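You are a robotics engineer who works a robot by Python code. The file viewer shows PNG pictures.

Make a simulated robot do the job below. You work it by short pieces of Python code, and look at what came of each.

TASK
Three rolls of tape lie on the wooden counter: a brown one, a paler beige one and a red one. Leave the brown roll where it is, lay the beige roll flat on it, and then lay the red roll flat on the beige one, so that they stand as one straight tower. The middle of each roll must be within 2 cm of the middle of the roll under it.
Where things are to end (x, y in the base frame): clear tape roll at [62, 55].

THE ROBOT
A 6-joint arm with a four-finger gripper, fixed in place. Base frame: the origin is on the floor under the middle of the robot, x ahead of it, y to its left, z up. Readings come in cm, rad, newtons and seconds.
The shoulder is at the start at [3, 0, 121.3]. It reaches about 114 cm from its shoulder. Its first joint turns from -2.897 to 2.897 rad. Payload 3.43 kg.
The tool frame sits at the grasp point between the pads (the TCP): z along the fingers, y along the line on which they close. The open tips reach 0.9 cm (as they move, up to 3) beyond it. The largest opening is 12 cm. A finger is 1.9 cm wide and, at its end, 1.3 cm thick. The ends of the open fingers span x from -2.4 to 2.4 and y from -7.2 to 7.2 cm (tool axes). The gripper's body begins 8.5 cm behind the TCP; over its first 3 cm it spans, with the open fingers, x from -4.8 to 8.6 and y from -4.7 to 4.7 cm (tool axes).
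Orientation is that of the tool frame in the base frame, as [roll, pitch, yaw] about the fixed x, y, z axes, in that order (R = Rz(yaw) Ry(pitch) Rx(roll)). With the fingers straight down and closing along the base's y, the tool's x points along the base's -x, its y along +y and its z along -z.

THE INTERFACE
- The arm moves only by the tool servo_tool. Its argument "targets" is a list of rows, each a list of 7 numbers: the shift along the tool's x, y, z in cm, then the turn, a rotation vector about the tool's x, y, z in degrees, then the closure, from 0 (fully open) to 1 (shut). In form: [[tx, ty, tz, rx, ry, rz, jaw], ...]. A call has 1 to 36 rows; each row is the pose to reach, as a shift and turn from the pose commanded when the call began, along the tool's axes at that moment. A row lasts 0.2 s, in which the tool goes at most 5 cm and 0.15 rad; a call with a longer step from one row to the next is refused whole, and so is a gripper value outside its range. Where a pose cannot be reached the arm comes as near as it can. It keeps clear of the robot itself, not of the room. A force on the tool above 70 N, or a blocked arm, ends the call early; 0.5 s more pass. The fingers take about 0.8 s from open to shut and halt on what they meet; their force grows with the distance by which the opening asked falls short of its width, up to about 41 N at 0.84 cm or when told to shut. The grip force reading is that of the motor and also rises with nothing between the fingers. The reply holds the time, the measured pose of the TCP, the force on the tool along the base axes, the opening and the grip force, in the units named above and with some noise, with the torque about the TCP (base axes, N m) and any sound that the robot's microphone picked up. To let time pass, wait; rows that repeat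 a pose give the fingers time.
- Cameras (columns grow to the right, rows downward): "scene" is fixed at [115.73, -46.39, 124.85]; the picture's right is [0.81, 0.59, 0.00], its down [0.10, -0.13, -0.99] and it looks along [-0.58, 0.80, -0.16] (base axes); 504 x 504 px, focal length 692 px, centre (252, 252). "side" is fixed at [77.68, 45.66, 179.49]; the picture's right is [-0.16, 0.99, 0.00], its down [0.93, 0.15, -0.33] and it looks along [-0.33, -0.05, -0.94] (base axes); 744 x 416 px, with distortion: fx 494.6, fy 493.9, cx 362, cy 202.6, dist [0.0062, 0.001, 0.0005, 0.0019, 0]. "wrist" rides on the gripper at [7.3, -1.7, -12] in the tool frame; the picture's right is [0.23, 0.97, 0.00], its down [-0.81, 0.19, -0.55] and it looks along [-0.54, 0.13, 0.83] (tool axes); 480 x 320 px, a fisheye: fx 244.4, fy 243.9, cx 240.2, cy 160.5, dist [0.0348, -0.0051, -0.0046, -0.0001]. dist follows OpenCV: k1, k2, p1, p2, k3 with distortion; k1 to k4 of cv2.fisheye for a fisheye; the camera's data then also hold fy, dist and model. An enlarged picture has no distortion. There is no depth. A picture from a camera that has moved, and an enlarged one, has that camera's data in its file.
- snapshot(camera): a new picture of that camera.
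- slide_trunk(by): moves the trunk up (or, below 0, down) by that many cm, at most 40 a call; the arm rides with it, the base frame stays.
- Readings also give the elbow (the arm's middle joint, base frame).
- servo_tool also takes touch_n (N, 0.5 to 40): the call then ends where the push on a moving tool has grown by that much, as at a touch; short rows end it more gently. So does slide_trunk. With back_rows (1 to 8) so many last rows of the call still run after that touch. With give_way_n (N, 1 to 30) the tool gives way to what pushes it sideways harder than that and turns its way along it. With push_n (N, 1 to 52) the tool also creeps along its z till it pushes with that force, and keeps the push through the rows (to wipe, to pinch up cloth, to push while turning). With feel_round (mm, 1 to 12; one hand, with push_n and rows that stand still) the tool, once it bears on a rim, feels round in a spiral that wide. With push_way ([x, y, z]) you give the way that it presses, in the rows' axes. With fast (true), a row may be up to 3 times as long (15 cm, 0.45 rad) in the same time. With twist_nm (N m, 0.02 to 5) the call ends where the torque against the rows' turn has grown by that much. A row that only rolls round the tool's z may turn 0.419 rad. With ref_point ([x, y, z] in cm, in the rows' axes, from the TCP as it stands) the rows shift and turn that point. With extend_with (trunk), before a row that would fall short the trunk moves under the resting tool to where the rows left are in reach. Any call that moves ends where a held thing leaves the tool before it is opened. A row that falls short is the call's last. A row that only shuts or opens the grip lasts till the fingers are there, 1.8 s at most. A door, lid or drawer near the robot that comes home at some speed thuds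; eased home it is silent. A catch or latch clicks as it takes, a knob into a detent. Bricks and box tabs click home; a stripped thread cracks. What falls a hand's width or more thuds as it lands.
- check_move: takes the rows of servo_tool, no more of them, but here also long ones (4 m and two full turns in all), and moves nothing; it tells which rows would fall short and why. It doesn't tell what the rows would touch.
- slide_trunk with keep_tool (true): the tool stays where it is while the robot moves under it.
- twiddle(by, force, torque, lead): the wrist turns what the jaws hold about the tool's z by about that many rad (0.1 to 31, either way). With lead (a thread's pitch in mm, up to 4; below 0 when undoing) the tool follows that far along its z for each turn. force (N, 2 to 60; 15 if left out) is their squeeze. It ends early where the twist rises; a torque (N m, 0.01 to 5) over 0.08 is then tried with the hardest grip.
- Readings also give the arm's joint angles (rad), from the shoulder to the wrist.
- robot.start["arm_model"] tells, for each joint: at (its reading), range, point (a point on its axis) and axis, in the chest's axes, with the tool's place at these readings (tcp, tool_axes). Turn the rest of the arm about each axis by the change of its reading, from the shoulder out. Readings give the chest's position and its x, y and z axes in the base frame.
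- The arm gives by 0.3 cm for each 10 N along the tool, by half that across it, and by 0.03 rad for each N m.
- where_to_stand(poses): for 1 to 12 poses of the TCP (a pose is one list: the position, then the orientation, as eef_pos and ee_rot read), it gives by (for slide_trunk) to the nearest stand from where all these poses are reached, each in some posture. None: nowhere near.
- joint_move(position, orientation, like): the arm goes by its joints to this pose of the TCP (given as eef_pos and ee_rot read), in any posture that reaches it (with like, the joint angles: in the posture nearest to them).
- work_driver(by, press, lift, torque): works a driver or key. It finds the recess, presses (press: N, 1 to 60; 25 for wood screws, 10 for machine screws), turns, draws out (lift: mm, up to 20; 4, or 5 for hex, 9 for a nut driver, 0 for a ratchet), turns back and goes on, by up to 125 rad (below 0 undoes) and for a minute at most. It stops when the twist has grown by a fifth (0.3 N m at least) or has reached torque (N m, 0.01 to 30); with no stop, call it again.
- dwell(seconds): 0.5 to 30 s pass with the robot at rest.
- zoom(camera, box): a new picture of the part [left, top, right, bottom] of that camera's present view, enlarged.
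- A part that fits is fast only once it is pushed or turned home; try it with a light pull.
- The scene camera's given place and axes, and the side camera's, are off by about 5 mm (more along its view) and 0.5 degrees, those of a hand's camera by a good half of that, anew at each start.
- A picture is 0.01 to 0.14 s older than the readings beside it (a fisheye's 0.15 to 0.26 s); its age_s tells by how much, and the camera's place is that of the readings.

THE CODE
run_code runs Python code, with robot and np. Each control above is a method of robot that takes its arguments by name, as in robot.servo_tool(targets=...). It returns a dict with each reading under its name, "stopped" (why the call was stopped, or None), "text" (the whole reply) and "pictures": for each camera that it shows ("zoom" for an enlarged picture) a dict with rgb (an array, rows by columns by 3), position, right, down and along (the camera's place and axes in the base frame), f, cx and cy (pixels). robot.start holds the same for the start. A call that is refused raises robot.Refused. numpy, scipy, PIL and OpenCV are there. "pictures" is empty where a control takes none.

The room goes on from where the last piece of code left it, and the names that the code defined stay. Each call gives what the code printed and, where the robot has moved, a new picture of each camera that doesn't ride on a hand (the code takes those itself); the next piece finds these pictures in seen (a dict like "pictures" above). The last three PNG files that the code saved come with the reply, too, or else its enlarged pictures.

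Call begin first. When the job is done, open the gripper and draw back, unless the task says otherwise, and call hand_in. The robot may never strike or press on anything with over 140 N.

Request:
begin()

```text
The code runs in /workdir/runs/start0.
time: 0.0
eef_pos: [36.37, 29.95, 123.13]
ee_rot: [-3.14, -0.003, -3.141]
wrist_force: [0.2, -0.3, 0.5]
wrist_torque: [0.01, 0.0, -0.01]
opening: 12.0
gripper_force: 0.1
joint angles: [-0.73, -0.014, 0.0, 1.981, 0.0, 1.571, 0.73]
elbow: [2.43, -0.11, 163.1]
trunk travel left (down, up): [-20.0, 34.0]
chest position: [0.15, 0.19, 121.22]
chest axes: [[1.0, -0.0004, -0.0015], [0.0004, 1.0, -0.0016], [0.0015, 0.0016, 1.0]]
at 0 s; pictures: scene, side
```

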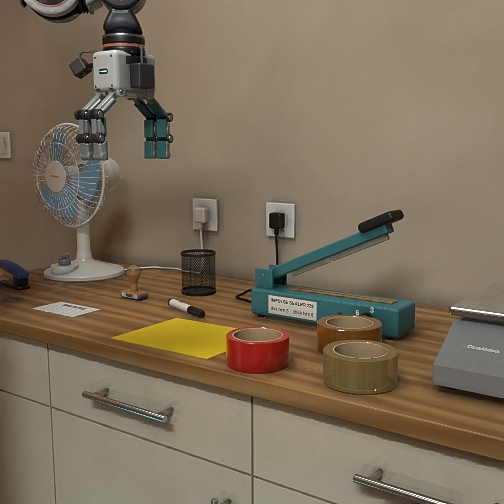

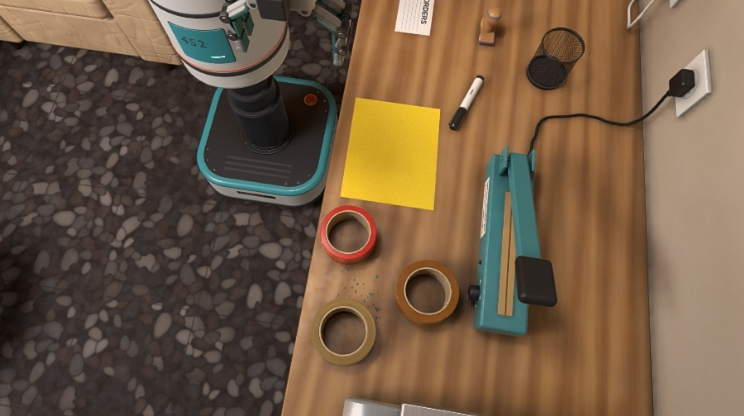

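```python
print(robot.start.keys())
for k,v in robot.start['pictures'].items():
    print(k,{a:b for a,b in v.items() if a!='rgb'})
print(robot.start['arm_model'])
from PIL import Image
z1=robot.zoom(camera='side',box=[290,190,490,390])
z2=robot.zoom(camera='scene',box=[215,260,415,460])
w=robot.snapshot(camera='wrist')
for r in (z1,z2,w):
    for k,v in r['pictures'].items():
        print(k,v['rgb'].shape,{a:b for a,b in v.items() if a!='rgb'})
Image.fromarray(z1['pictures']['zoom']['rgb']).save('a.png')
Image.fromarray(z2['pictures']['zoom']['rgb']).save('b.png')
Image.fromarray(w['pictures']['wrist']['rgb']).save('c.png')
```

```text
dict_keys(['stopped', 'text', 'time', 'eef_pos', 'ee_rot', 'wrist_force', 'wrist_torque', 'opening', 'gripper_force', 'joint angles', 'elbow', 'trunk travel left (down, up)', 'chest position', 'chest axes', 'pictures', 'arm_model'])
scene {'position': array([115.73, -46.39, 124.85]), 'right': array([0.8085, 0.5885, 0.    ]), 'down': array([ 0.095 , -0.1306, -0.9869]), 'along': array([-0.5808,  0.7979, -0.1615]), 'f': 692.4, 'cx': 252.0, 'cy': 252.0, 'age_s': 0.08}
wrist {'position': array([ 29.31,  28.13, 135.14]), 'right': array([-0.2303,  0.9731, -0.0027]), 'down': array([0.8118, 0.1936, 0.5509]), 'along': array([ 0.5367,  0.1246, -0.8346]), 'f': 244.4, 'cx': 240.2, 'cy': 160.5, 'fy': 243.9, 'dist': array([ 0.0348, -0.0051, -0.0046, -0.0001]), 'model': 'fisheye', 'age_s': 0.217}
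side {'position': array([ 77.68,  45.66, 179.49]), 'right': array([-0.1565,  0.9877,  0.    ]), 'down': array([ 0.9324,  0.1477, -0.3298]), 'along': array([-0.3257, -0.0516, -0.9441]), 'f': 494.6, 'cx': 362.0, 'cy': 202.6, 'fy': 493.9, 'dist': array([0.0062, 0.001 , 0.0005, 0.0019, 0.    ]), 'model': 'radial', 'age_s': 0.085}
{'at': [-0.72972, -0.01484, 0.0, 1.98043, 0.0, 1.56992, 0.73007], 'range': [[-2.86234, 2.86234], [-0.90757, 1.46608], [0.0, 0.0], [0.48869, 2.9147], [-2.86234, 2.86234], [-2.00713, 2.00713], [-3.00197, 3.00197]], 'point': [[2.84, -0.17, -17.42], [2.82, -0.2, 0.08], [2.66, -0.34, 12.56], [2.29, -0.68, 41.67], [28.57, 22.83, 26.46], [36.03, 29.49, 26.48], [36.04, 29.51, 19.98]], 'axis': [[0.0015, 0.0016, -1.0], [0.0, 0.0, 0.0], [0.0, 0.0, 0.0], [0.0, 0.0, 0.0], [0.7454, 0.6666, 0.0022], [-0.6666, 0.7454, 0.0003], [0.002, 0.0022, -1.0]], 'slides': [False, False, False, False, False, False, False], 'tcp': [36.08, 29.55, 2.18], 'tool_axes': [[-1.0, 0.0004, -0.002], [0.0004, 1.0, 0.0022], [0.002, 0.0022, -1.0]]}
zoom (417, 744, 3) {'position': array([ 77.68,  45.66, 179.49]), 'right': array([-0.1565,  0.9877,  0.    ]), 'down': array([ 0.9324,  0.1477, -0.3298]), 'along': array([-0.3257, -0.0516, -0.9441]), 'f': 1030.5, 'cx': 313.9, 'cy': 26.3, 'age_s': 0.085}
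zoom (504, 504, 3) {'position': array([115.73, -46.39, 124.85]), 'right': array([0.8085, 0.5885, 0.    ]), 'down': array([ 0.095 , -0.1306, -0.9869]), 'along': array([-0.5808,  0.7979, -0.1615]), 'f': 1744.8, 'cx': 93.2, 'cy': -20.2, 'age_s': 0.08}
wrist (320, 480, 3) {'position': array([ 29.31,  28.13, 135.14]), 'right': array([-0.2303,  0.9731, -0.0027]), 'down': array([0.8118, 0.1936, 0.5509]), 'along': array([ 0.5367,  0.1246, -0.8346]), 'f': 244.4, 'cx': 240.2, 'cy': 160.5, 'fy': 243.9, 'dist': array([ 0.0348, -0.0051, -0.0046, -0.0001]), 'model': 'fisheye', 'age_s': 0.217}
at 0 s; pictures: a.png, b.png, c.png
```

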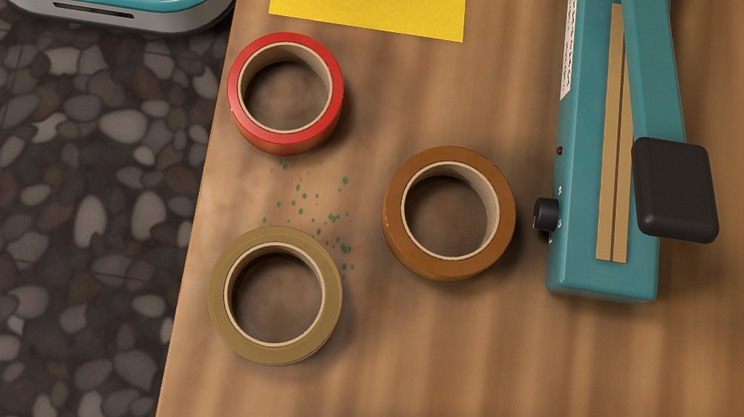

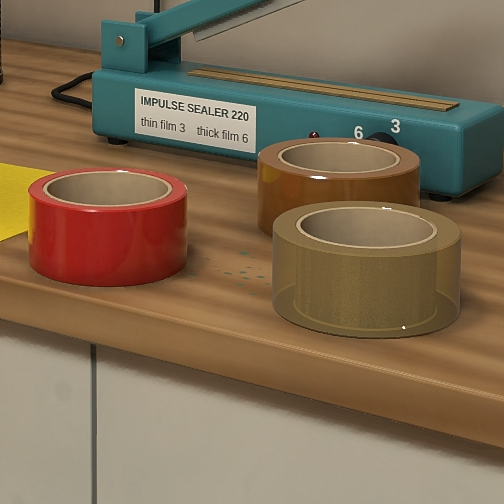

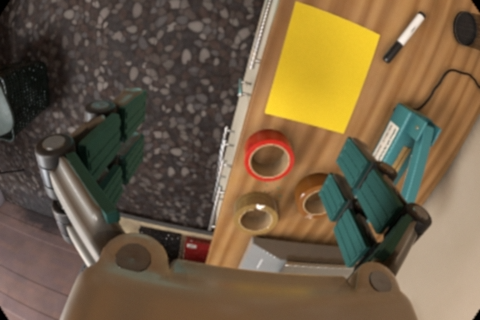

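```python
import cv2
from scipy.spatial.transform import Rotation as Rot
def ray(c,u,v):
    if c.get('model')=='fisheye':
        K=np.array([[c['f'],0,c['cx']],[0,c['fy'],c['cy']],[0,0,1.]])
        x,y=cv2.fisheye.undistortPoints(np.array([[[u,v]]],float),K,np.array(c['dist'],float))[0,0]
    elif c.get('model')=='radial':
        K=np.array([[c['f'],0,c['cx']],[0,c['fy'],c['cy']],[0,0,1.]])
        x,y=cv2.undistortPoints(np.array([[[u,v]]],float),K,np.array(c['dist'],float))[0,0]
    else:
        x,y=(u-c['cx'])/c['f'],(v-c['cy'])/c['f']
    d=c['along']+x*c['right']+y*c['down']
    return np.array(c['position'],float),d/np.linalg.norm(d)
def tri(rays):
    A=np.zeros((3,3));b=np.zeros(3)
    for p,d in rays:
        M=np.eye(3)-np.outer(d,d);A+=M;b+=M@p
    X=np.linalg.solve(A,b)
    return X,[np.linalg.norm(np.cross(X-p,d)) for p,d in rays]
def onz(c,u,v,z):
    p,d=ray(c,u,v);return p+d*(z-p[2])/d[2]
def proj(c,P):
    P=np.atleast_2d(P)-c['position']
    Q=np.stack([P@c['right'],P@c['down'],P@c['along']],1)
    if c.get('model')=='fisheye':
        K=np.array([[c['f'],0,c['cx']],[0,c['fy'],c['cy']],[0,0,1.]])
        return cv2.fisheye.projectPoints(Q[None],np.zeros(3),np.zeros(3),K,np.array(c['dist'],float))[0][0]
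    if c.get('model')=='radial':
        K=np.array([[c['f'],0,c['cx']],[0,c['fy'],c['cy']],[0,0,1.]])
        return cv2.projectPoints(Q,np.zeros(3),np.zeros(3),K,np.array(c['dist'],float))[0][:,0]
    return np.stack([c['cx']+c['f']*Q[:,0]/Q[:,2],c['cy']+c['f']*Q[:,1]/Q[:,2]],1)
S=z1['pictures']['zoom'];C=z2['pictures']['zoom']
for n,a,b,wd,wi,bot in [('red',(286,87),(108,188),(28,188),(42,174),(108,286)),('beige',(274,293),(367,226),(272,462),(296,438),(367,337)),('brown',(450,211),(339,157),(257,421),(278,401),None)]:
    X,e=tri([ray(S,*a),ray(C,*b)])
    dep=(X-C['position'])@C['along']
    print(n,X.round(2),np.round(e,2),'OD',(wd[1]-wd[0])*dep/C['f'],'core OD',(wi[1]-wi[0])*dep/C['f'])
    if bot:
        R=(wd[1]-wd[0])*dep/C['f']/2
        p,d=ray(C,*bot); h=np.linalg.norm(d[:2]); t=(np.linalg.norm(X[:2]-p[:2])-R)/h
        print(' bottom',p+t*d)
```

```text
red [54.21 39.55 94.37] [0.09 0.09] OD 10.016070646219436 core OD 8.263258283131035
 bottom [57.19897304 35.53182366 89.69653242]
beige [71.28 41.43 94.55] [0.07 0.07] OD 10.974697207938473 core OD 8.2021421238277
 bottom [73.95587719 36.63473563 89.89640307]
brown [62.49 54.6  94.38] [0.01 0.01] OD 10.94324697701296 core OD 8.20743523275972
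at 0 s; pictures: none, as the robot has not moved
```

```python
S0=robot.start['pictures']['side'];C0=robot.start['pictures']['scene']
print('handle',tri([ray(S0,536,281),ray(C0,381,216)]))
for uv in [(517,258),(522,303),(556,305),(552,260)]:
    print('handle corner',onz(S0,*uv,110).round(1))
print('sealer corner',onz(S0,476,326,96),onz(S0,487,168,96),'knob',onz(S0,469,294,94))
print('scale',onz(S0,345,400,93),onz(C0,436,393,89.7),onz(S0,402,405,100))
def pose(r):
    return np.array(r['eef_pos'],float),Rot.from_euler('xyz',r['ee_rot'])
def Rdown(yawdeg):
    return Rot.from_euler('z',yawdeg,degrees=True)*Rot.from_matrix(np.diag([-1.,1,-1]))
cmdP=np.array(robot.start['eef_pos'],float);cmdR=Rot.from_euler('xyz',robot.start['ee_rot'])
def rows_to(P,R,jaw,step=3.0,astep=0.12,hold=0):
    d=cmdR.inv().apply(np.array(P,float)-cmdP); rv=(cmdR.inv()*R).as_rotvec()
    n=int(max(1,np.ceil(np.linalg.norm(d)/step),np.ceil(np.linalg.norm(rv)/astep)))
    rows=[list(map(float,np.r_[d*i/n,np.degrees(rv)*i/n,jaw])) for i in range(1,n+1)]
    return rows+[rows[-1]]*hold
def show(r):
    print({k:r.get(k) for k in ['stopped','time','eef_pos','ee_rot','wrist_force','wrist_torque','opening','gripper_force']})
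def go(P,R,jaw,step=3.0,astep=0.12,hold=0,**kw):
    global cmdP,cmdR
    r=robot.servo_tool(targets=rows_to(P,R,jaw,step,astep,hold),**kw)
    if r['stopped']:
        cmdP,cmdR=pose(r); print(r['text'])
    else:
        cmdP,cmdR=np.array(P,float),R
        show(r)
    return r
Rg=Rdown(90)
print(Rg.as_matrix().round(2))
e=list(Rg.as_euler('xyz'))
print(robot.where_to_stand(poses=[[71.3,41.4,92]+e,[71.3,41.4,115]+e,[62.5,54.6,97]+e,[62.5,54.6,118]+e,[54.2,39.5,92]+e])['text'])
print(robot.check_move(targets=rows_to([71.3,41.4,112],Rg,0))['text'])
```

```text
handle (array([ 61.62802578,  67.46121995, 111.12773174]), [np.float64(0.06980411329509822), np.float64(0.06980411329510855)])
handle corner [ 58.5  65.  110. ]
handle corner [ 64.8  66.1 110. ]
handle corner [ 64.3  70.7 110. ]
handle corner [ 58.  70. 110.]
sealer corner [67.17014738 62.92572316 96.        ] [38.6602033  62.63197124 96.        ] knob [61.75360554 61.7272252  94.        ]
scale [81.84673433 43.50030571 93.        ] [82.11898921 43.57132254 89.7       ] [ 80.85077735  52.15875975 100.        ]
[[-0. -1.  0.]
 [-1.  0.  0.]
 [-0.  0. -1.]]
by: 0.0
every row is in reach
at 0 s; pictures: scene, side
```

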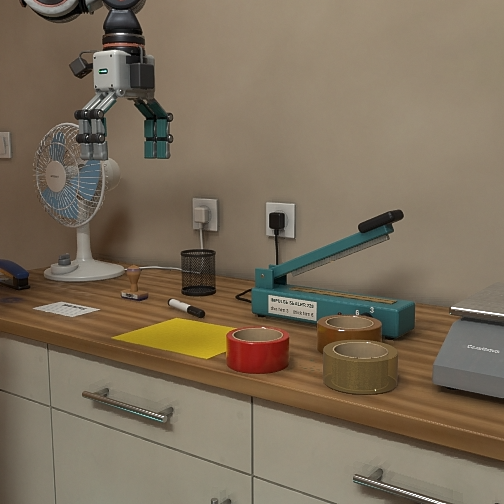

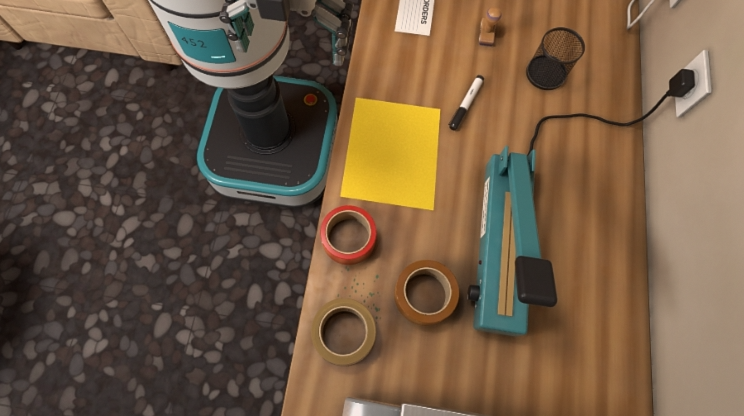

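```python
r=go([71.3,41.4,112],Rg,0,step=2.5,astep=0.08,hold=2)
robot.dwell(seconds=0.5)
w1=robot.snapshot(camera='wrist')['pictures']['wrist']
print({a:b for a,b in w1.items() if a!='rgb'})
Image.fromarray(w1['rgb']).resize((1440,960),Image.LANCZOS).save('c.png')
```

```text
{'stopped': None, 'time': 5.3, 'eef_pos': [71.47, 41.27, 112.32], 'ee_rot': [3.14, -0.001, -1.575], 'wrist_force': [0.1, 0.6, 0.4], 'wrist_torque': [0.02, 0.01, 0.02], 'opening': 12.0, 'gripper_force': 0.1}
{'position': array([ 73.13,  33.87, 124.27]), 'right': array([-0.9739, -0.2271,  0.0016]), 'down': array([-0.1883,  0.8114,  0.5534]), 'along': array([-0.127 ,  0.5385, -0.8329]), 'f': 244.4, 'cx': 240.2, 'cy': 160.5, 'fy': 243.9, 'dist': array([ 0.0348, -0.0051, -0.0046, -0.0001]), 'model': 'fisheye', 'age_s': 0.202}
at 6 s; pictures: scene, side, c.png
```

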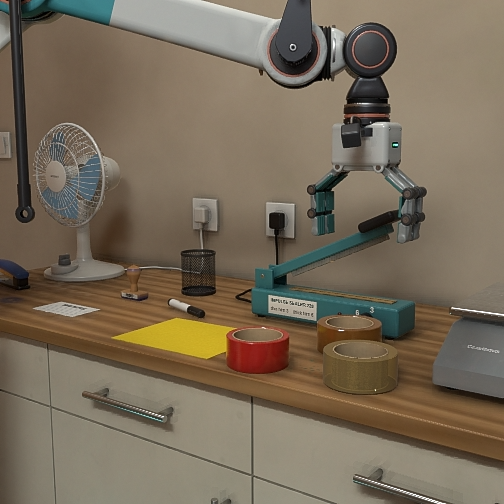

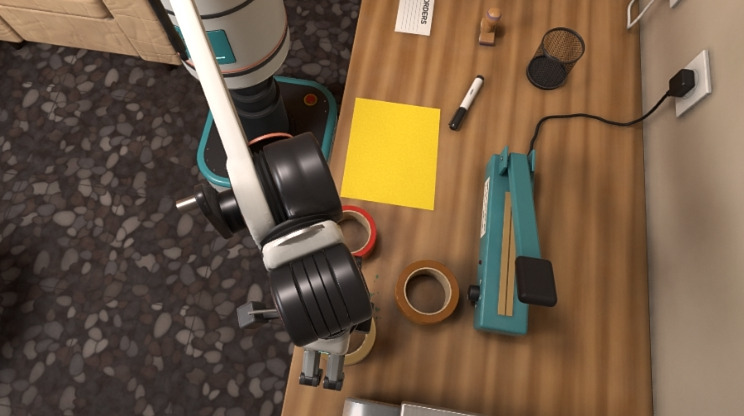

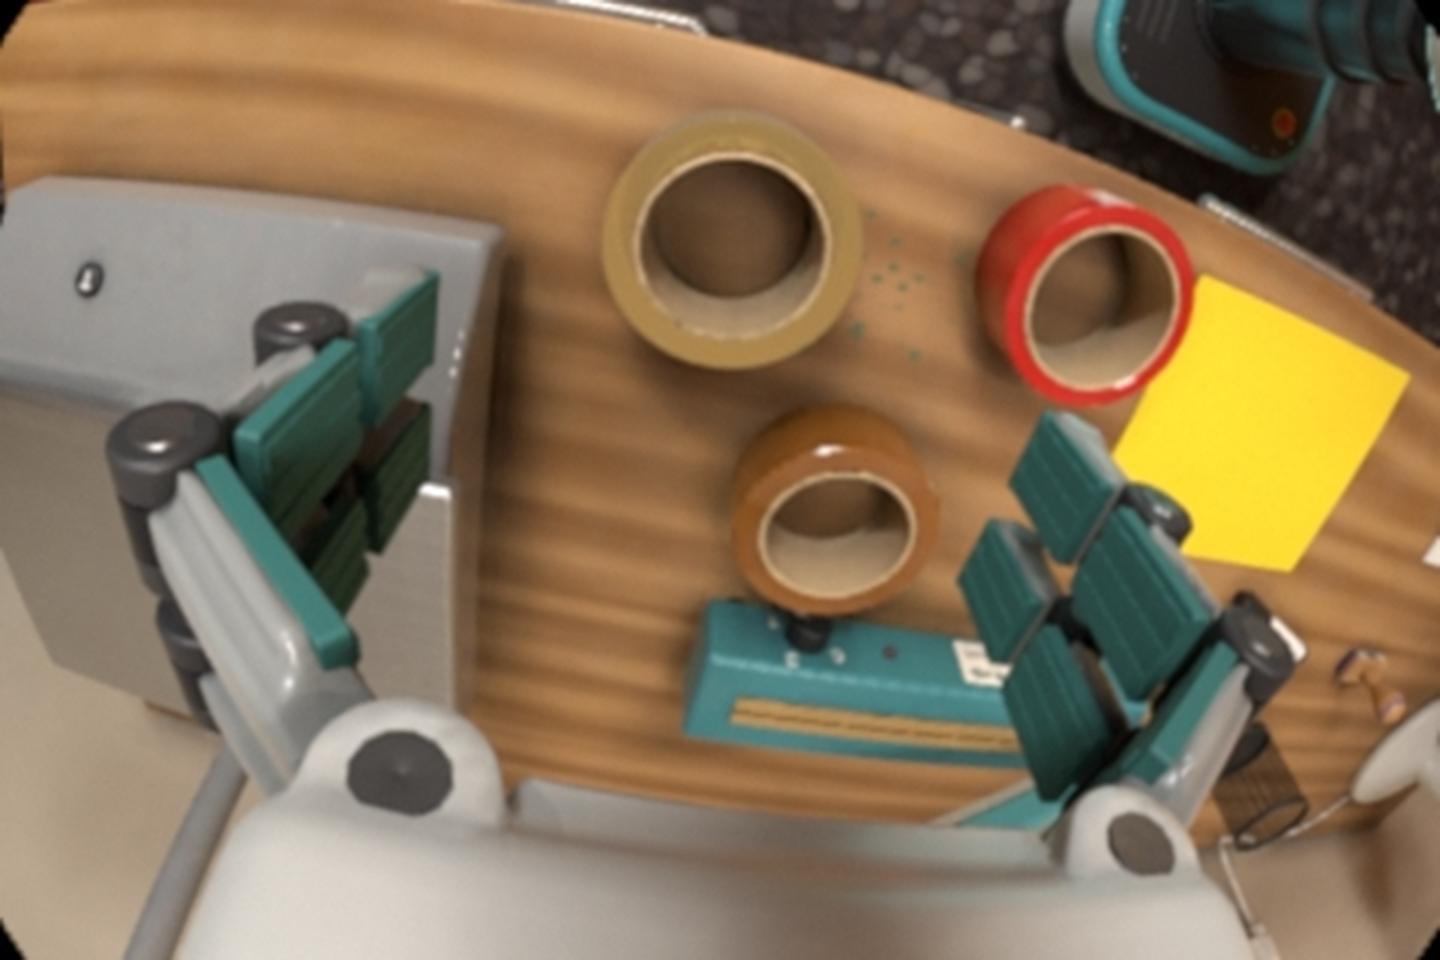

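```python
from scipy.optimize import least_squares
from scipy.ndimage import map_coordinates
def fitrim(c,X,R=3.95,z=None,win=0.7,fixR=None,n=72,mask=None):
    g=c['rgb'].astype(float)[...,2]+0.5*c['rgb'].astype(float)[...,1]
    X=np.array(X,float)
    if z is not None: X[2]=z
    for it in range(3):
        pts=[]
        for a in np.linspace(0,2*np.pi,n,endpoint=False):
            if mask and not mask(a): continue
            rs=np.linspace(R-win,R+win,57)
            P=X+np.outer(rs,[np.cos(a),np.sin(a),0])
            uv=proj(c,P)
            val=map_coordinates(g,[uv[:,1]-0.5,uv[:,0]-0.5],order=3,mode='nearest')
            s=val[6:-6]-0.5*(val[:-12]+val[12:])
            pts.append(P[6+np.argmax(s)])
        pts=np.array(pts)
        f=least_squares(lambda p:np.linalg.norm(pts[:,:2]-p[:2],axis=1)-p[2],[X[0],X[1],R],loss='soft_l1',f_scale=0.05)
        X[:2]=f.x[:2];R=f.x[2]
    return X.round(2),round(R,3),round(float(np.median(abs(f.fun))),3)
for n,uv in [('beige',(732,246)),('red',(1103,308)),('brown',(838,536))]:
    X=onz(w1,uv[0]/3,uv[1]/3,94.5); print(n,X.round(2),fitrim(w1,X))
for n,uv in [('red',(286,87)),('beige',(274,293)),('brown',(450,211))]:
    X=onz(S,*uv,94.5); print('side',n,X.round(2),fitrim(S,X))
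print(r['text'])
```

```text
beige [70.79 41.64 94.5 ] (array([70.71, 41.79, 94.5 ]), np.float64(3.962), 0.001)
red [53.59 39.75 94.5 ] (array([53.38, 39.87, 94.5 ]), np.float64(3.995), 0.022)
brown [61.89 55.05 94.5 ] (array([61.83, 55.21, 94.5 ]), np.float64(3.991), 0.024)
side red [54.17 39.52 94.5 ] (array([54.17, 39.45, 94.5 ]), np.float64(3.937), 0.001)
side beige [71.21 41.4  94.5 ] (array([71.24, 41.46, 94.5 ]), np.float64(3.926), 0.002)
side brown [62.49 54.58 94.5 ] (array([62.4 , 54.62, 94.5 ]), np.float64(3.935), 0.002)
time: 5.3
eef_pos: [71.47, 41.27, 112.32]
ee_rot: [3.14, -0.001, -1.575]
wrist_force: [0.1, 0.6, 0.4]
mean force: [-0.07, 0.03, 0.0]
wrist_torque: [0.02, 0.01, 0.02]
opening: 12.0
gripper_force: 0.1
joint angles: [-0.543, 0.894, 0.0, 1.841, 0.002, 1.567, -1.025]
elbow: [30.68, 16.78, 147.44]
joints allow a turn about the tool's z of: [4.014, -1.92]
trunk travel left (down, up): [-20.0, 34.0]
chest position: [0.55, 0.24, 121.24]
chest axes: [[1.0, 0.0, -0.0036], [0.0, 1.0, -0.0025], [0.0036, 0.0025, 1.0]]
at 6 s; pictures: none, as the robot has not moved
```

```python
r=go([70.8,41.7,98],Rg,0,step=1.5,hold=2)
r=robot.dwell(seconds=0.5);show(r)
w2=robot.snapshot(camera='wrist')['pictures']['wrist']
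Image.fromarray(w2['rgb']).resize((1440,960),Image.LANCZOS).save('c.png')
for z in (94.3,94.5,94.7,94.9):
    print(z,fitrim(w2,[70.8,41.7,z]),fitrim(w1,[70.8,41.7,z]))
zz=robot.zoom(camera='scene',box=[280,260,440,420])['pictures']['zoom']
Image.fromarray(zz['rgb']).save('b.png')
```

```text
{'stopped': None, 'time': 8.6, 'eef_pos': [70.83, 41.46, 98.34], 'ee_rot': [3.14, -0.001, -1.575], 'wrist_force': [-0.1, -1.0, 1.0], 'wrist_torque': [0.02, 0.01, 0.02], 'opening': 12.0, 'gripper_force': 0.1}
{'stopped': None, 'time': 9.1, 'eef_pos': [70.82, 41.46, 98.35], 'ee_rot': [3.14, -0.001, -1.575], 'wrist_force': [0.6, -0.3, 0.2], 'wrist_torque': [-0.04, 0.01, 0.0], 'opening': 12.0, 'gripper_force': 0.0}
94.3 (array([70.66, 42.23, 94.3 ]), np.float64(4.104), 0.022) (array([70.7 , 41.84, 94.3 ]), np.float64(3.988), 0.001)
94.5 (array([70.68, 42.13, 94.5 ]), np.float64(4.053), 0.013) (array([70.71, 41.79, 94.5 ]), np.float64(3.961), 0.001)
94.7 (array([70.7 , 42.03, 94.7 ]), np.float64(4.002), 0.002) (array([70.73, 41.73, 94.7 ]), np.float64(3.934), 0.001)
94.9 (array([70.72, 41.93, 94.9 ]), np.float64(3.95), 0.013) (array([70.75, 41.68, 94.9 ]), np.float64(3.908), 0.001)
at 9 s; pictures: scene, side, c.png, b.png
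```

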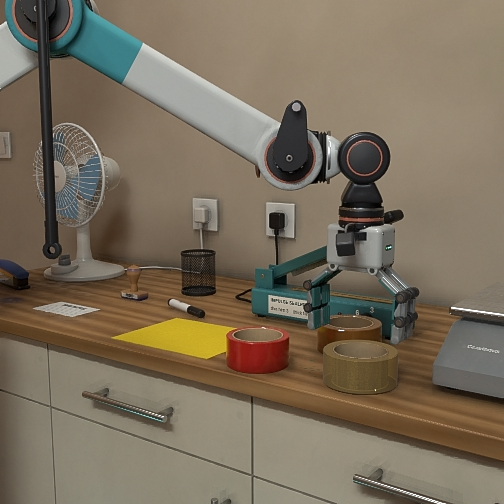

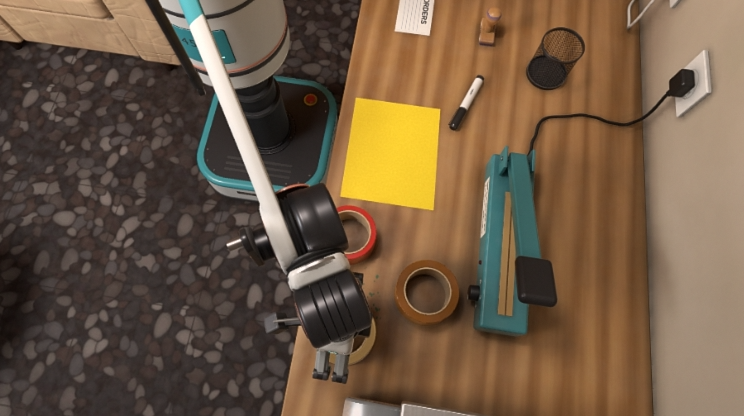

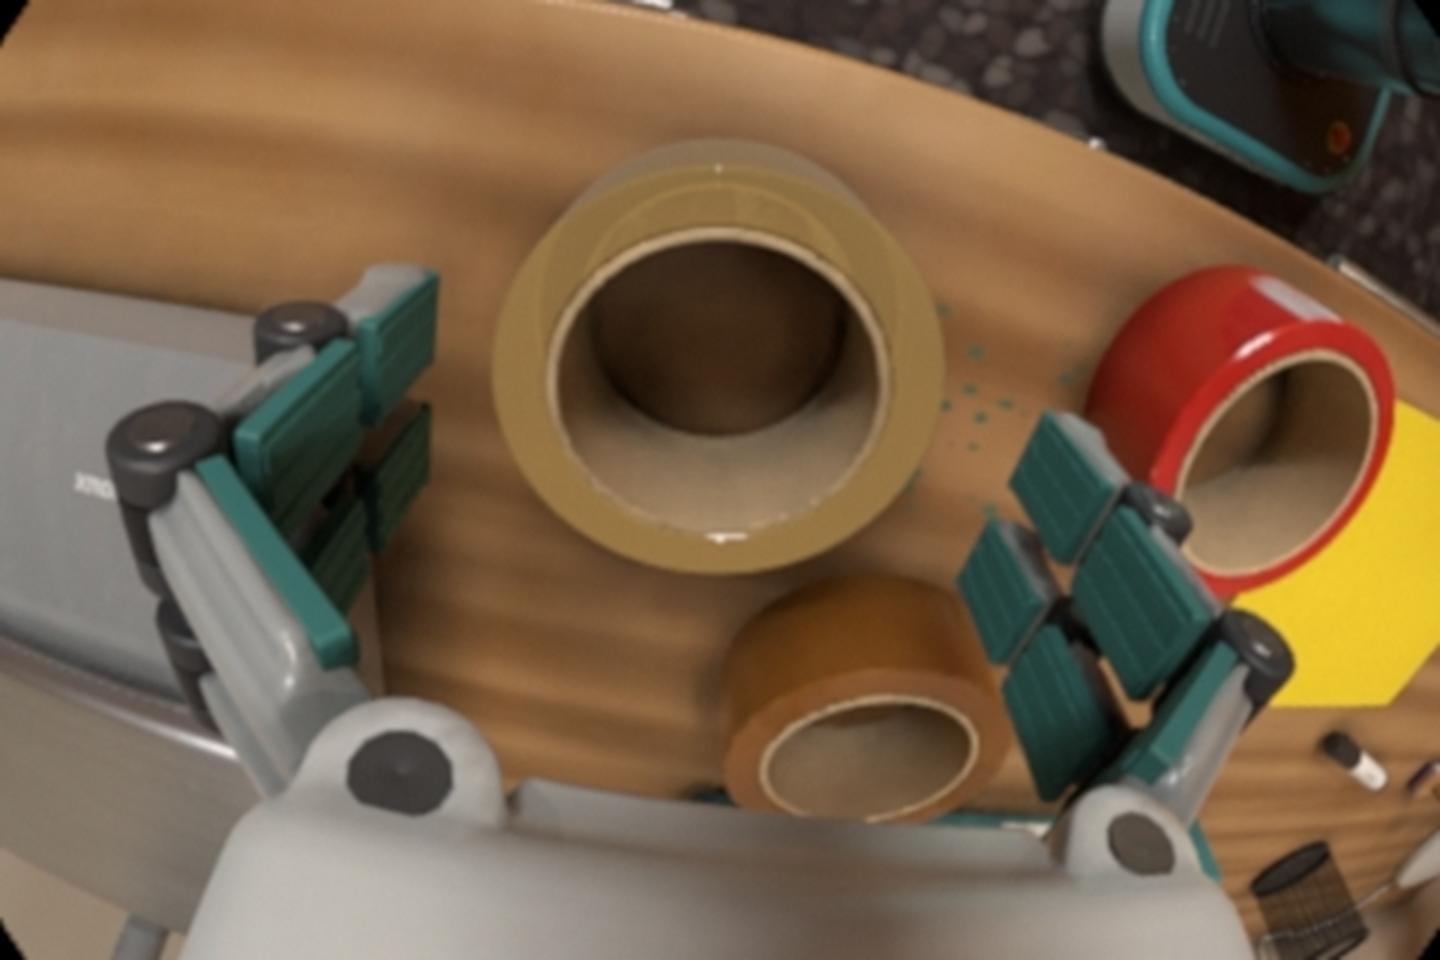

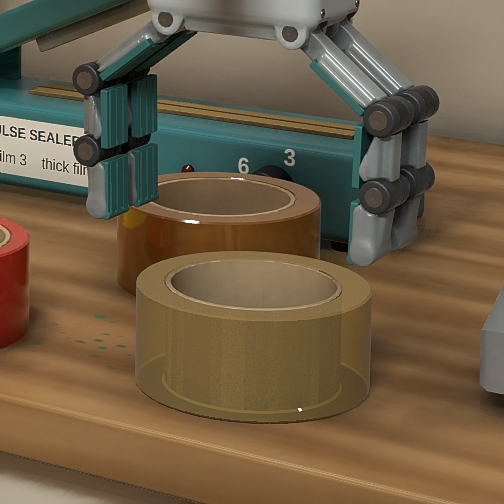

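```python
P,R=pose(r)
for t,uv in [((2.4,-6,.9),(438,273)),((-.5,-6,.9),(429,405)),((2.4,6,.9),(1045,413)),((-.5,6,.9),(990,522)),((-2.4,6,.9),(960,580))]:
    X=P+R.apply(t); print(t,(proj(w2,X)*3).round(),uv, (onz(w2,uv[0]/3,uv[1]/3,X[2])-X).round(2))
for t in [(2.4,-6,.9),(-2.4,-6,.9),(2.4,6,.9),(-2.4,6,.9)]:
    X=P+R.apply(t); print(t,proj(zz,X).round())
for z in (94.5,94.9):
  for xy in [(70.7,41.9),(71.25,41.45)]:
    a=np.linspace(0,6.283,200);c=np.c_[xy[0]+5.5*np.cos(a),xy[1]+5.5*np.sin(a),0*a+z];u=proj(zz,c);print(z,xy,u.min(0).round(),u.max(0).round())
```

```text
(2.4, -6, 0.9) [[437. 265.]] (438, 273) [-0.03  0.15  0.  ]
(-0.5, -6, 0.9) [[430. 398.]] (429, 405) [0.02 0.17 0.  ]
(2.4, 6, 0.9) [[1027.  396.]] (1045, 413) [-0.58  0.26  0.  ]
(-0.5, 6, 0.9) [[973. 507.]] (990, 522) [-0.58  0.3   0.  ]
(-2.4, 6, 0.9) [[941. 570.]] (960, 580) [-0.62  0.2   0.  ]
(2.4, -6, 0.9) [[343. 254.]]
(-2.4, -6, 0.9) [[389. 230.]]
(2.4, 6, 0.9) [[107. 210.]]
(-2.4, 6, 0.9) [[158. 189.]]
94.5 (70.7, 41.9) [127. 245.] [367. 316.]
94.5 (71.25, 41.45) [133. 249.] [374. 321.]
94.9 (70.7, 41.9) [127. 237.] [367. 307.]
94.9 (71.25, 41.45) [133. 241.] [374. 312.]
at 9 s; pictures: none, as the robot has not moved
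```

```python
r=go([70.85,42.1,96.5],Rg,0,step=0.8,hold=2)
r=go([70.85,42.1,92.3],Rg,0,step=0.4,hold=1,touch_n=4)
r=robot.dwell(seconds=0.5);show(r)
def look(box=[280,260,440,420]):
    w=robot.snapshot(camera='wrist')['pictures']['wrist']
    Image.fromarray(w['rgb']).resize((960,640),Image.LANCZOS).save('c.png')
    zz=robot.zoom(camera='scene',box=box)['pictures']['zoom']
    Image.fromarray(zz['rgb']).save('b.png')
    return w,zz
w3,zz=look()
print(fitrim(w3,[70.8,41.9,94.9]))
```

```text
{'stopped': None, 'time': 10.0, 'eef_pos': [70.74, 42.08, 96.93], 'ee_rot': [3.14, -0.001, -1.575], 'wrist_force': [-0.7, 0.0, 0.4], 'wrist_torque': [0.01, -0.04, 0.02], 'opening': 12.0, 'gripper_force': 0.1}
{'stopped': None, 'time': 12.6, 'eef_pos': [70.89, 42.27, 92.7], 'ee_rot': [3.14, -0.001, -1.575], 'wrist_force': [-0.1, -0.4, 0.6], 'wrist_torque': [-0.02, -0.02, -0.02], 'opening': 12.0, 'gripper_force': 0.1}
{'stopped': None, 'time': 13.1, 'eef_pos': [70.88, 42.26, 92.72], 'ee_rot': [3.14, -0.001, -1.575], 'wrist_force': [-0.5, 0.5, 0.1], 'wrist_torque': [-0.02, 0.04, -0.01], 'opening': 12.0, 'gripper_force': 0.0}
(array([70.96, 41.89, 94.9 ]), np.float64(3.914), 0.002)
at 13 s; pictures: scene, side, c.png, b.png
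```

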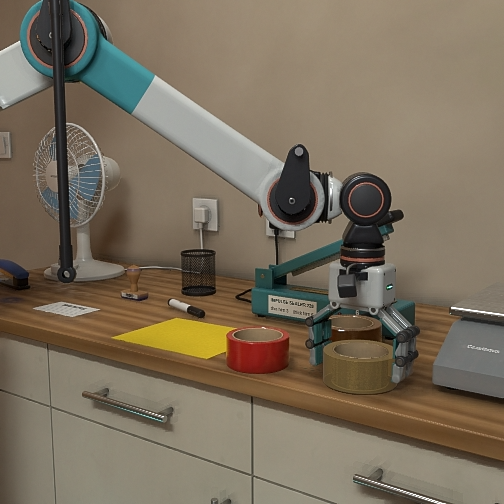

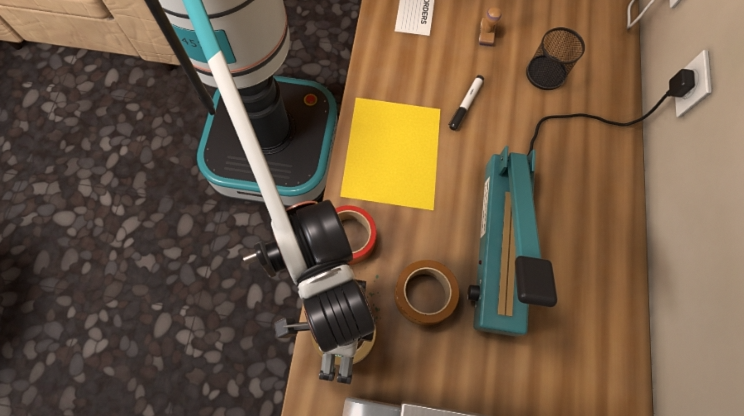

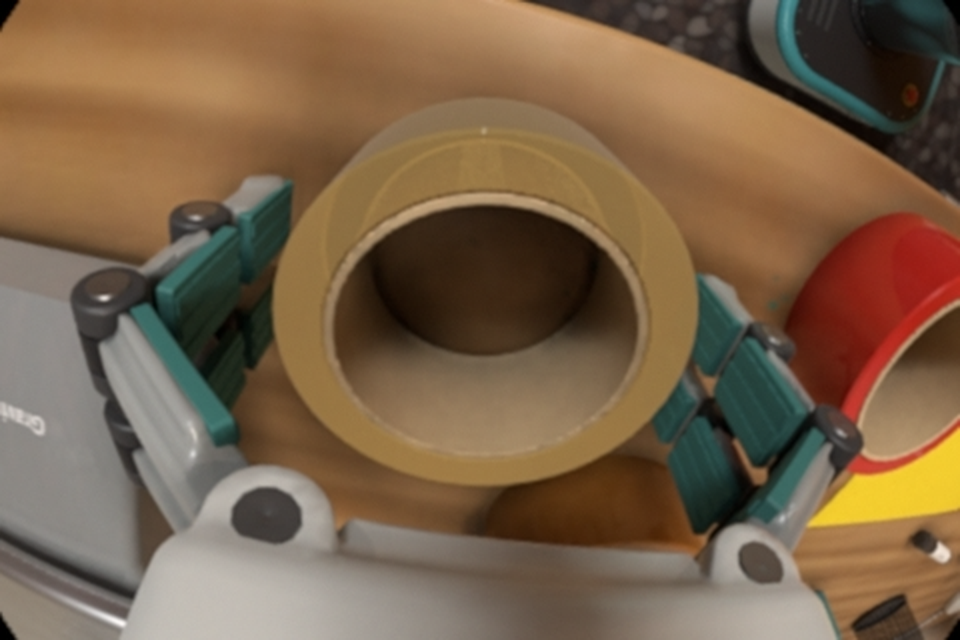

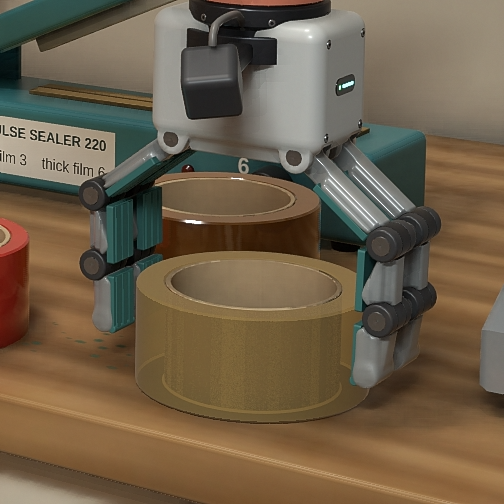

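```python
r=go([70.95,41.8,92.1],Rg,0,step=0.3,hold=2)
r=robot.servo_tool(targets=[[0,0,0,0,0,0,j] for j in (0.04,0.07,0.10,0.12,0.14,0.16,0.16,0.16,0.16)]);show(r)
w3,zz=look()
print(fitrim(w3,[70.8,41.9,94.9]))
```

```text
{'stopped': None, 'time': 14.0, 'eef_pos': [70.93, 41.78, 92.56], 'ee_rot': [3.14, -0.001, -1.575], 'wrist_force': [-0.7, -0.3, -0.5], 'wrist_torque': [0.02, 0.01, 0.0], 'opening': 12.0, 'gripper_force': 0.1}
{'stopped': None, 'time': 16.4, 'eef_pos': [71.04, 41.68, 92.49], 'ee_rot': [-3.141, -0.003, -1.575], 'wrist_force': [-0.5, 0.4, 0.2], 'wrist_torque': [-0.01, -0.13, -0.01], 'opening': 10.62, 'gripper_force': 23.2}
(array([70.91, 41.81, 94.9 ]), np.float64(3.938), 0.018)
at 16 s; pictures: scene, side, c.png, b.png
```

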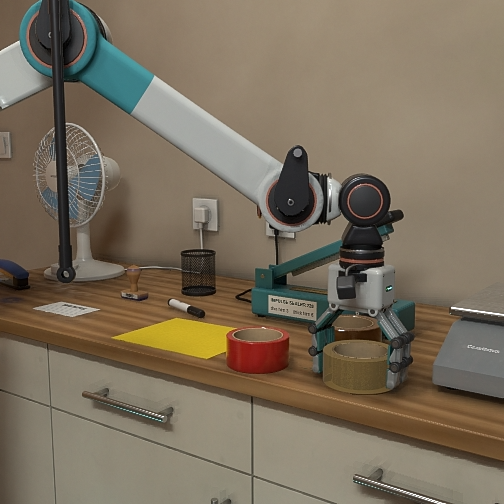

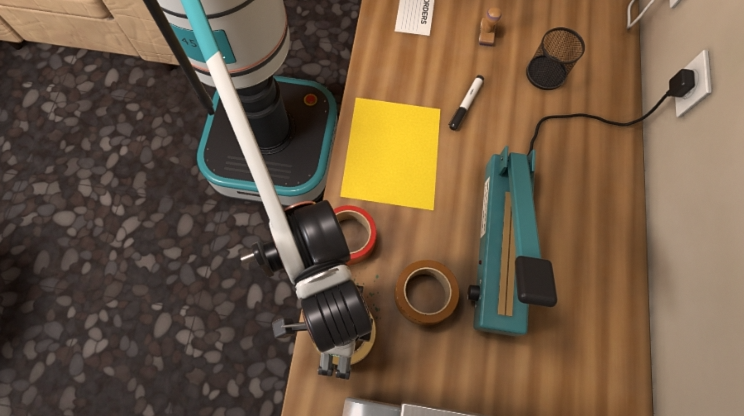

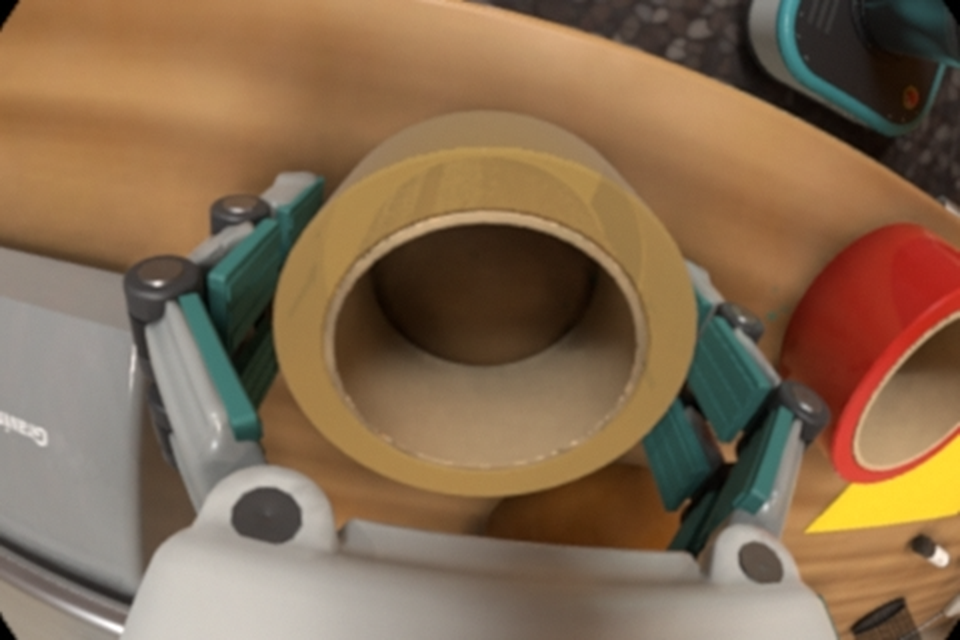

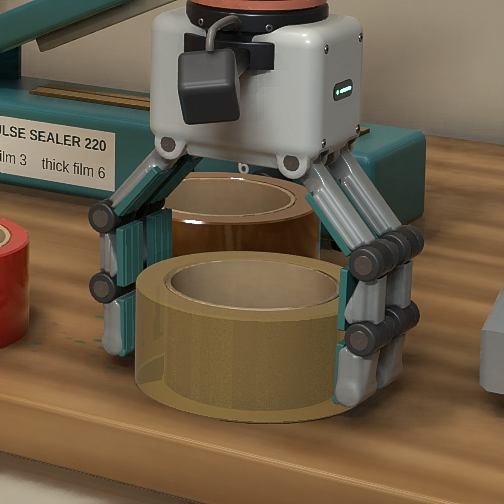

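```python
J=0.17
r=go([70.95,41.8,94],Rg,J,step=0.5)
r=go([70.95,41.8,100.3],Rg,J,step=1.2,hold=1)
r=robot.dwell(seconds=1);show(r)
w4,zz=look([280,240,440,400])
print(fitrim(w4,[70.8,41.9,r['eef_pos'][2]+2.4]))
```

```text
{'stopped': None, 'time': 17.7, 'eef_pos': [70.96, 41.69, 94.24], 'ee_rot': [3.14, -0.003, -1.575], 'wrist_force': [-0.2, 0.2, -1.3], 'wrist_torque': [-0.04, 0.04, -0.01], 'opening': 10.62, 'gripper_force': 22.7}
time: 19.7
eef_pos: [71.06, 41.72, 100.79]
ee_rot: [3.14, -0.003, -1.575]
wrist_force: [-0.3, -0.7, 0.2]
wrist_torque: [0.0, 0.0, -0.03]
opening: 10.01
gripper_force: 0.0
joint angles: [-0.55, 1.011, 0.0, 2.054, 0.0, 1.567, -1.018]
elbow: [32.96, 18.19, 143.32]
joints allow a turn about the tool's z of: [4.014, -1.92]
trunk travel left (down, up): [-20.0, 34.0]
chest position: [0.56, 0.26, 121.24]
chest axes: [[1.0, 0.0, -0.0038], [0.0, 1.0, -0.0027], [0.0038, 0.0027, 1.0]]
stopped in row 7: the held thing left the tool; the commanded pose is now the measured one
{'stopped': None, 'time': 20.7, 'eef_pos': [71.06, 41.72, 100.77], 'ee_rot': [3.14, -0.003, -1.575], 'wrist_force': [-0.1, 0.0, -0.2], 'wrist_torque': [-0.01, 0.0, -0.03], 'opening': 10.01, 'gripper_force': 0.1}
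(array([ 70.99,  41.36, 103.17]), np.float64(4.009), 0.22)
at 21 s; pictures: scene, side, c.png, b.png
```

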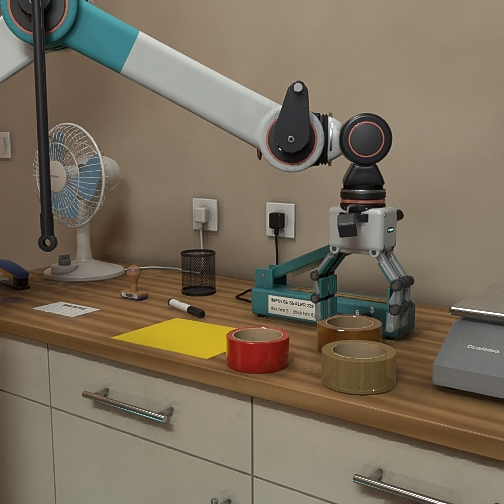

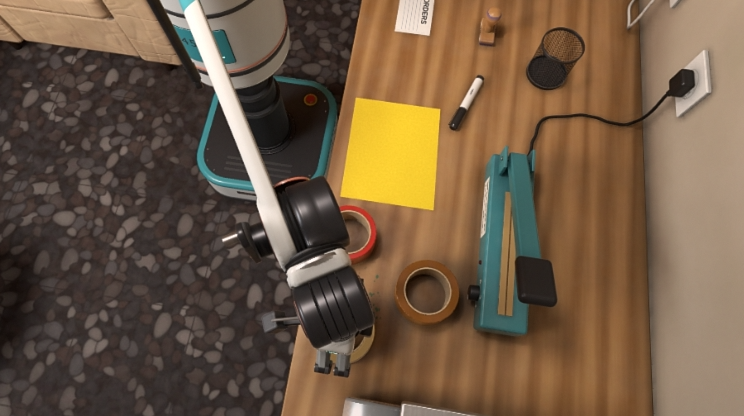

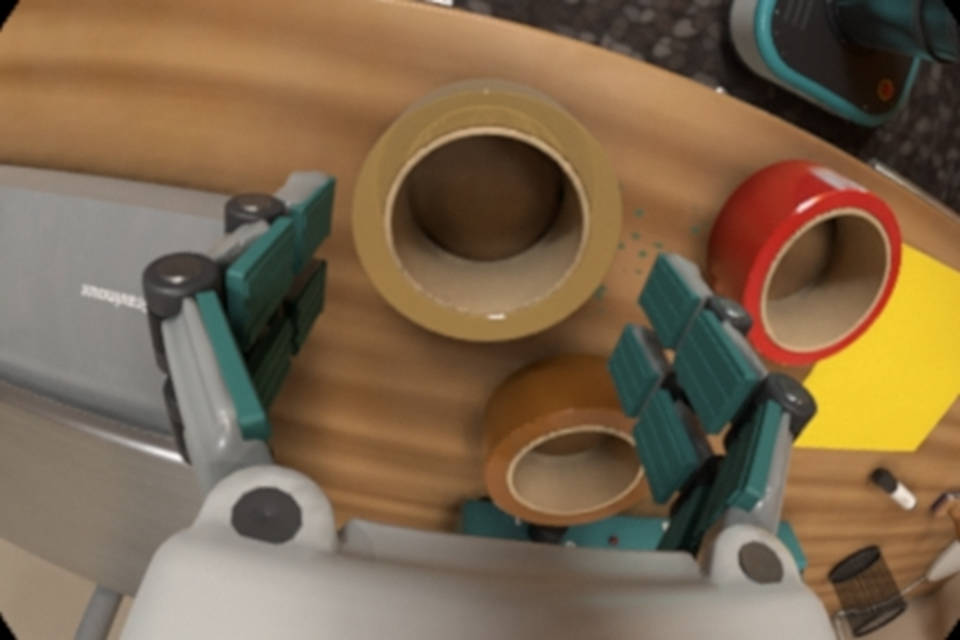

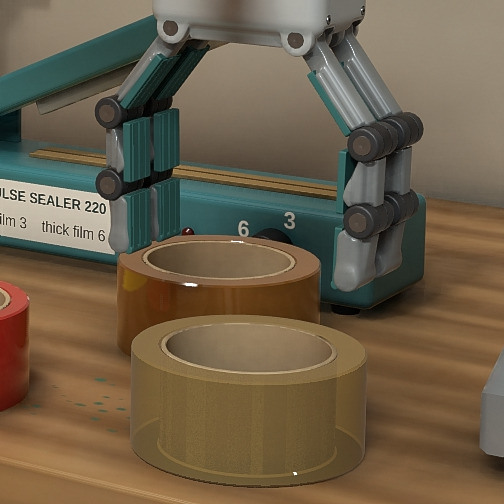

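```python
print(fitrim(w4,onz(w4,243.5,110,94.9)))
r=go(cmdP,Rg,0,hold=4)
r=go([70.7,41.9,97],Rg,0,step=1,hold=2)
robot.dwell(seconds=0.5)
w5,zz=look()
print(fitrim(w5,[70.6,41.8,94.9]))
```

```text
(array([70.7 , 41.59, 94.9 ]), np.float64(3.937), 0.024)
{'stopped': None, 'time': 21.7, 'eef_pos': [70.85, 41.63, 100.63], 'ee_rot': [3.139, -0.003, -1.575], 'wrist_force': [-0.3, -0.8, 0.6], 'wrist_torque': [-0.01, 0.01, 0.05], 'opening': 11.99, 'gripper_force': 0.0}
{'stopped': None, 'time': 23.2, 'eef_pos': [70.72, 42.09, 97.01], 'ee_rot': [3.139, -0.003, -1.575], 'wrist_force': [-0.1, -1.0, 0.6], 'wrist_torque': [0.0, -0.03, 0.0], 'opening': 11.99, 'gripper_force': 0.1}
(array([70.68, 41.58, 94.9 ]), np.float64(3.957), 0.022)
at 24 s; pictures: scene, side, c.png, b.png
```

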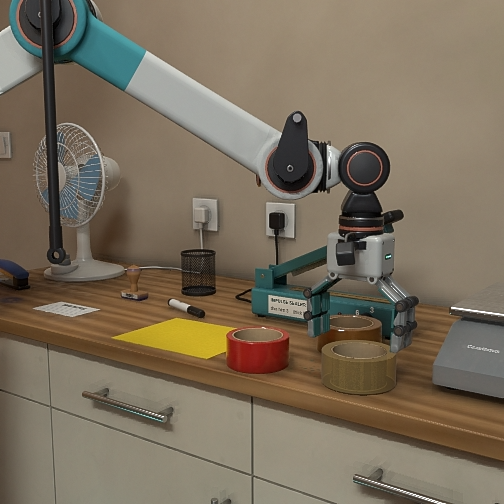

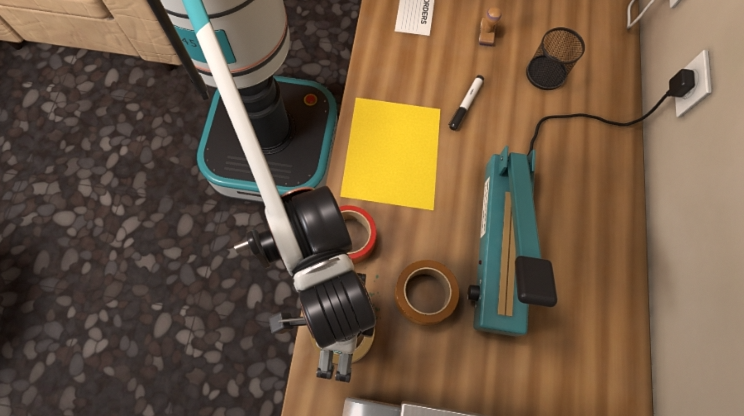

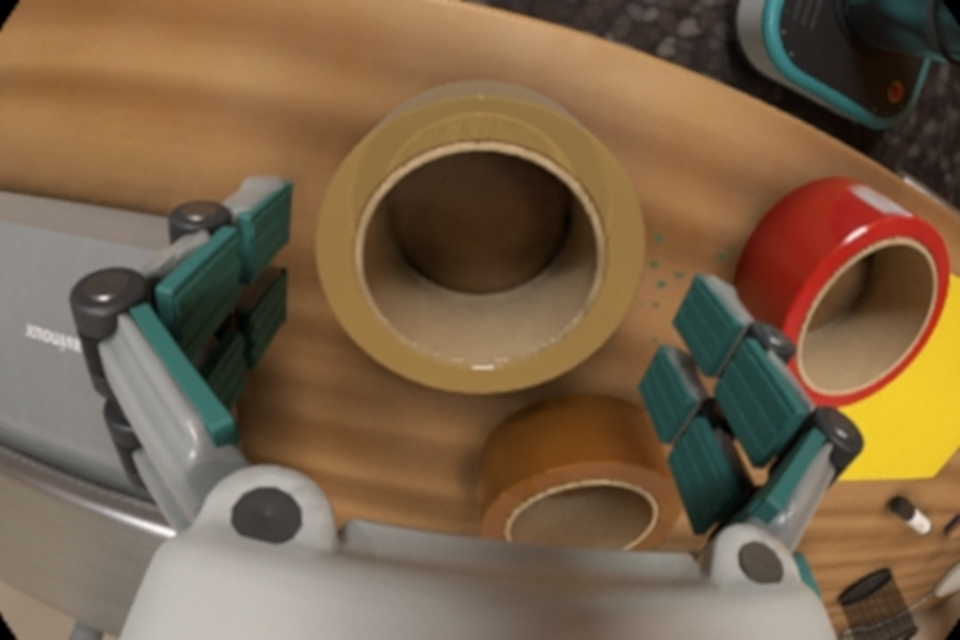

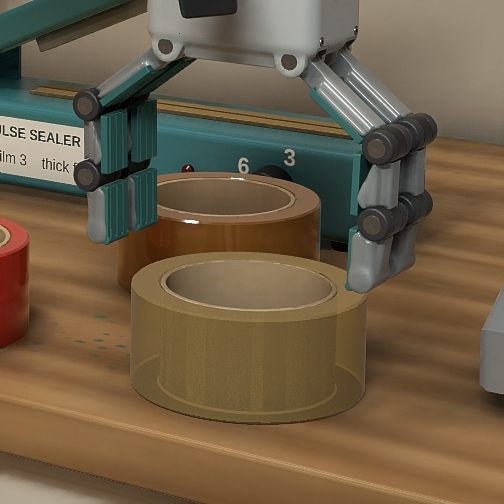

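```python
r=go([70.85,41.55,96.3],Rg,0,step=0.5,hold=1)
r=go([70.85,41.55,92.5],Rg,0,step=0.4,hold=1,touch_n=4)
if not r['stopped']:
    J=0.35
    r=robot.servo_tool(targets=[[0,0,0,0,0,0,j] for j in (0.05,0.10,0.15,0.25,J,J,J,J,J)]);show(r)
    wa=robot.snapshot(camera='wrist')['pictures']['wrist']
    print(fitrim(wa,[70.8,41.6,94.9]))
    r=go([70.85,41.55,93.7],Rg,J,step=0.3,hold=1)
    for i in range(3):
        r=robot.dwell(seconds=1);show(r)
        wb=robot.snapshot(camera='wrist')['pictures']['wrist']
        print(fitrim(wb,[70.8,41.6,r['eef_pos'][2]+2.4]))
    w6,zz=look()
```

```text
{'stopped': None, 'time': 24.4, 'eef_pos': [70.76, 41.53, 96.17], 'ee_rot': [3.139, -0.002, -1.575], 'wrist_force': [-0.1, 0.1, -0.5], 'wrist_torque': [0.0, 0.0, -0.01], 'opening': 11.99, 'gripper_force': 0.0}
{'stopped': None, 'time': 26.7, 'eef_pos': [70.83, 41.57, 92.45], 'ee_rot': [3.139, -0.003, -1.575], 'wrist_force': [0.1, -0.6, -0.1], 'wrist_torque': [0.02, -0.01, -0.01], 'opening': 11.99, 'gripper_force': 0.1}
{'stopped': None, 'time': 29.7, 'eef_pos': [70.62, 41.46, 92.61], 'ee_rot': [-3.14, 0.0, -1.566], 'wrist_force': [-0.3, 0.2, 2.4], 'wrist_torque': [0.02, -0.17, -0.02], 'opening': 10.6, 'gripper_force': 40.1}
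(array([70.66, 41.69, 94.9 ]), np.float64(3.948), 0.02)
{'stopped': None, 'time': 30.9, 'eef_pos': [70.76, 41.39, 93.7], 'ee_rot': [-3.14, 0.0, -1.566], 'wrist_force': [-0.2, -0.5, -1.9], 'wrist_torque': [-0.01, -0.01, 0.01], 'opening': 10.6, 'gripper_force': 40.1}
{'stopped': None, 'time': 31.9, 'eef_pos': [70.91, 41.42, 93.64], 'ee_rot': [-3.14, 0.0, -1.566], 'wrist_force': [-0.8, -0.3, -1.2], 'wrist_torque': [-0.01, 0.01, 0.0], 'opening': 10.6, 'gripper_force': 40.1}
(array([70.78, 41.41, 96.04]), np.float64(3.922), 0.024)
{'stopped': None, 'time': 32.9, 'eef_pos': [70.91, 41.42, 93.64], 'ee_rot': [-3.14, 0.0, -1.566], 'wrist_force': [1.3, 0.5, -1.7], 'wrist_torque': [-0.02, 0.0, 0.02], 'opening': 10.6, 'gripper_force': 40.1}
(array([70.78, 41.4 , 96.04]), np.float64(3.922), 0.002)
{'stopped': None, 'time': 33.9, 'eef_pos': [70.91, 41.42, 93.64], 'ee_rot': [-3.14, 0.0, -1.566], 'wrist_force': [-0.5, -0.2, -2.0], 'wrist_torque': [0.0, 0.0, 0.02], 'opening': 10.6, 'gripper_force': 39.9}
(array([70.78, 41.41, 96.04]), np.float64(3.925), 0.012)
at 34 s; pictures: scene, side, c.png, b.png
```

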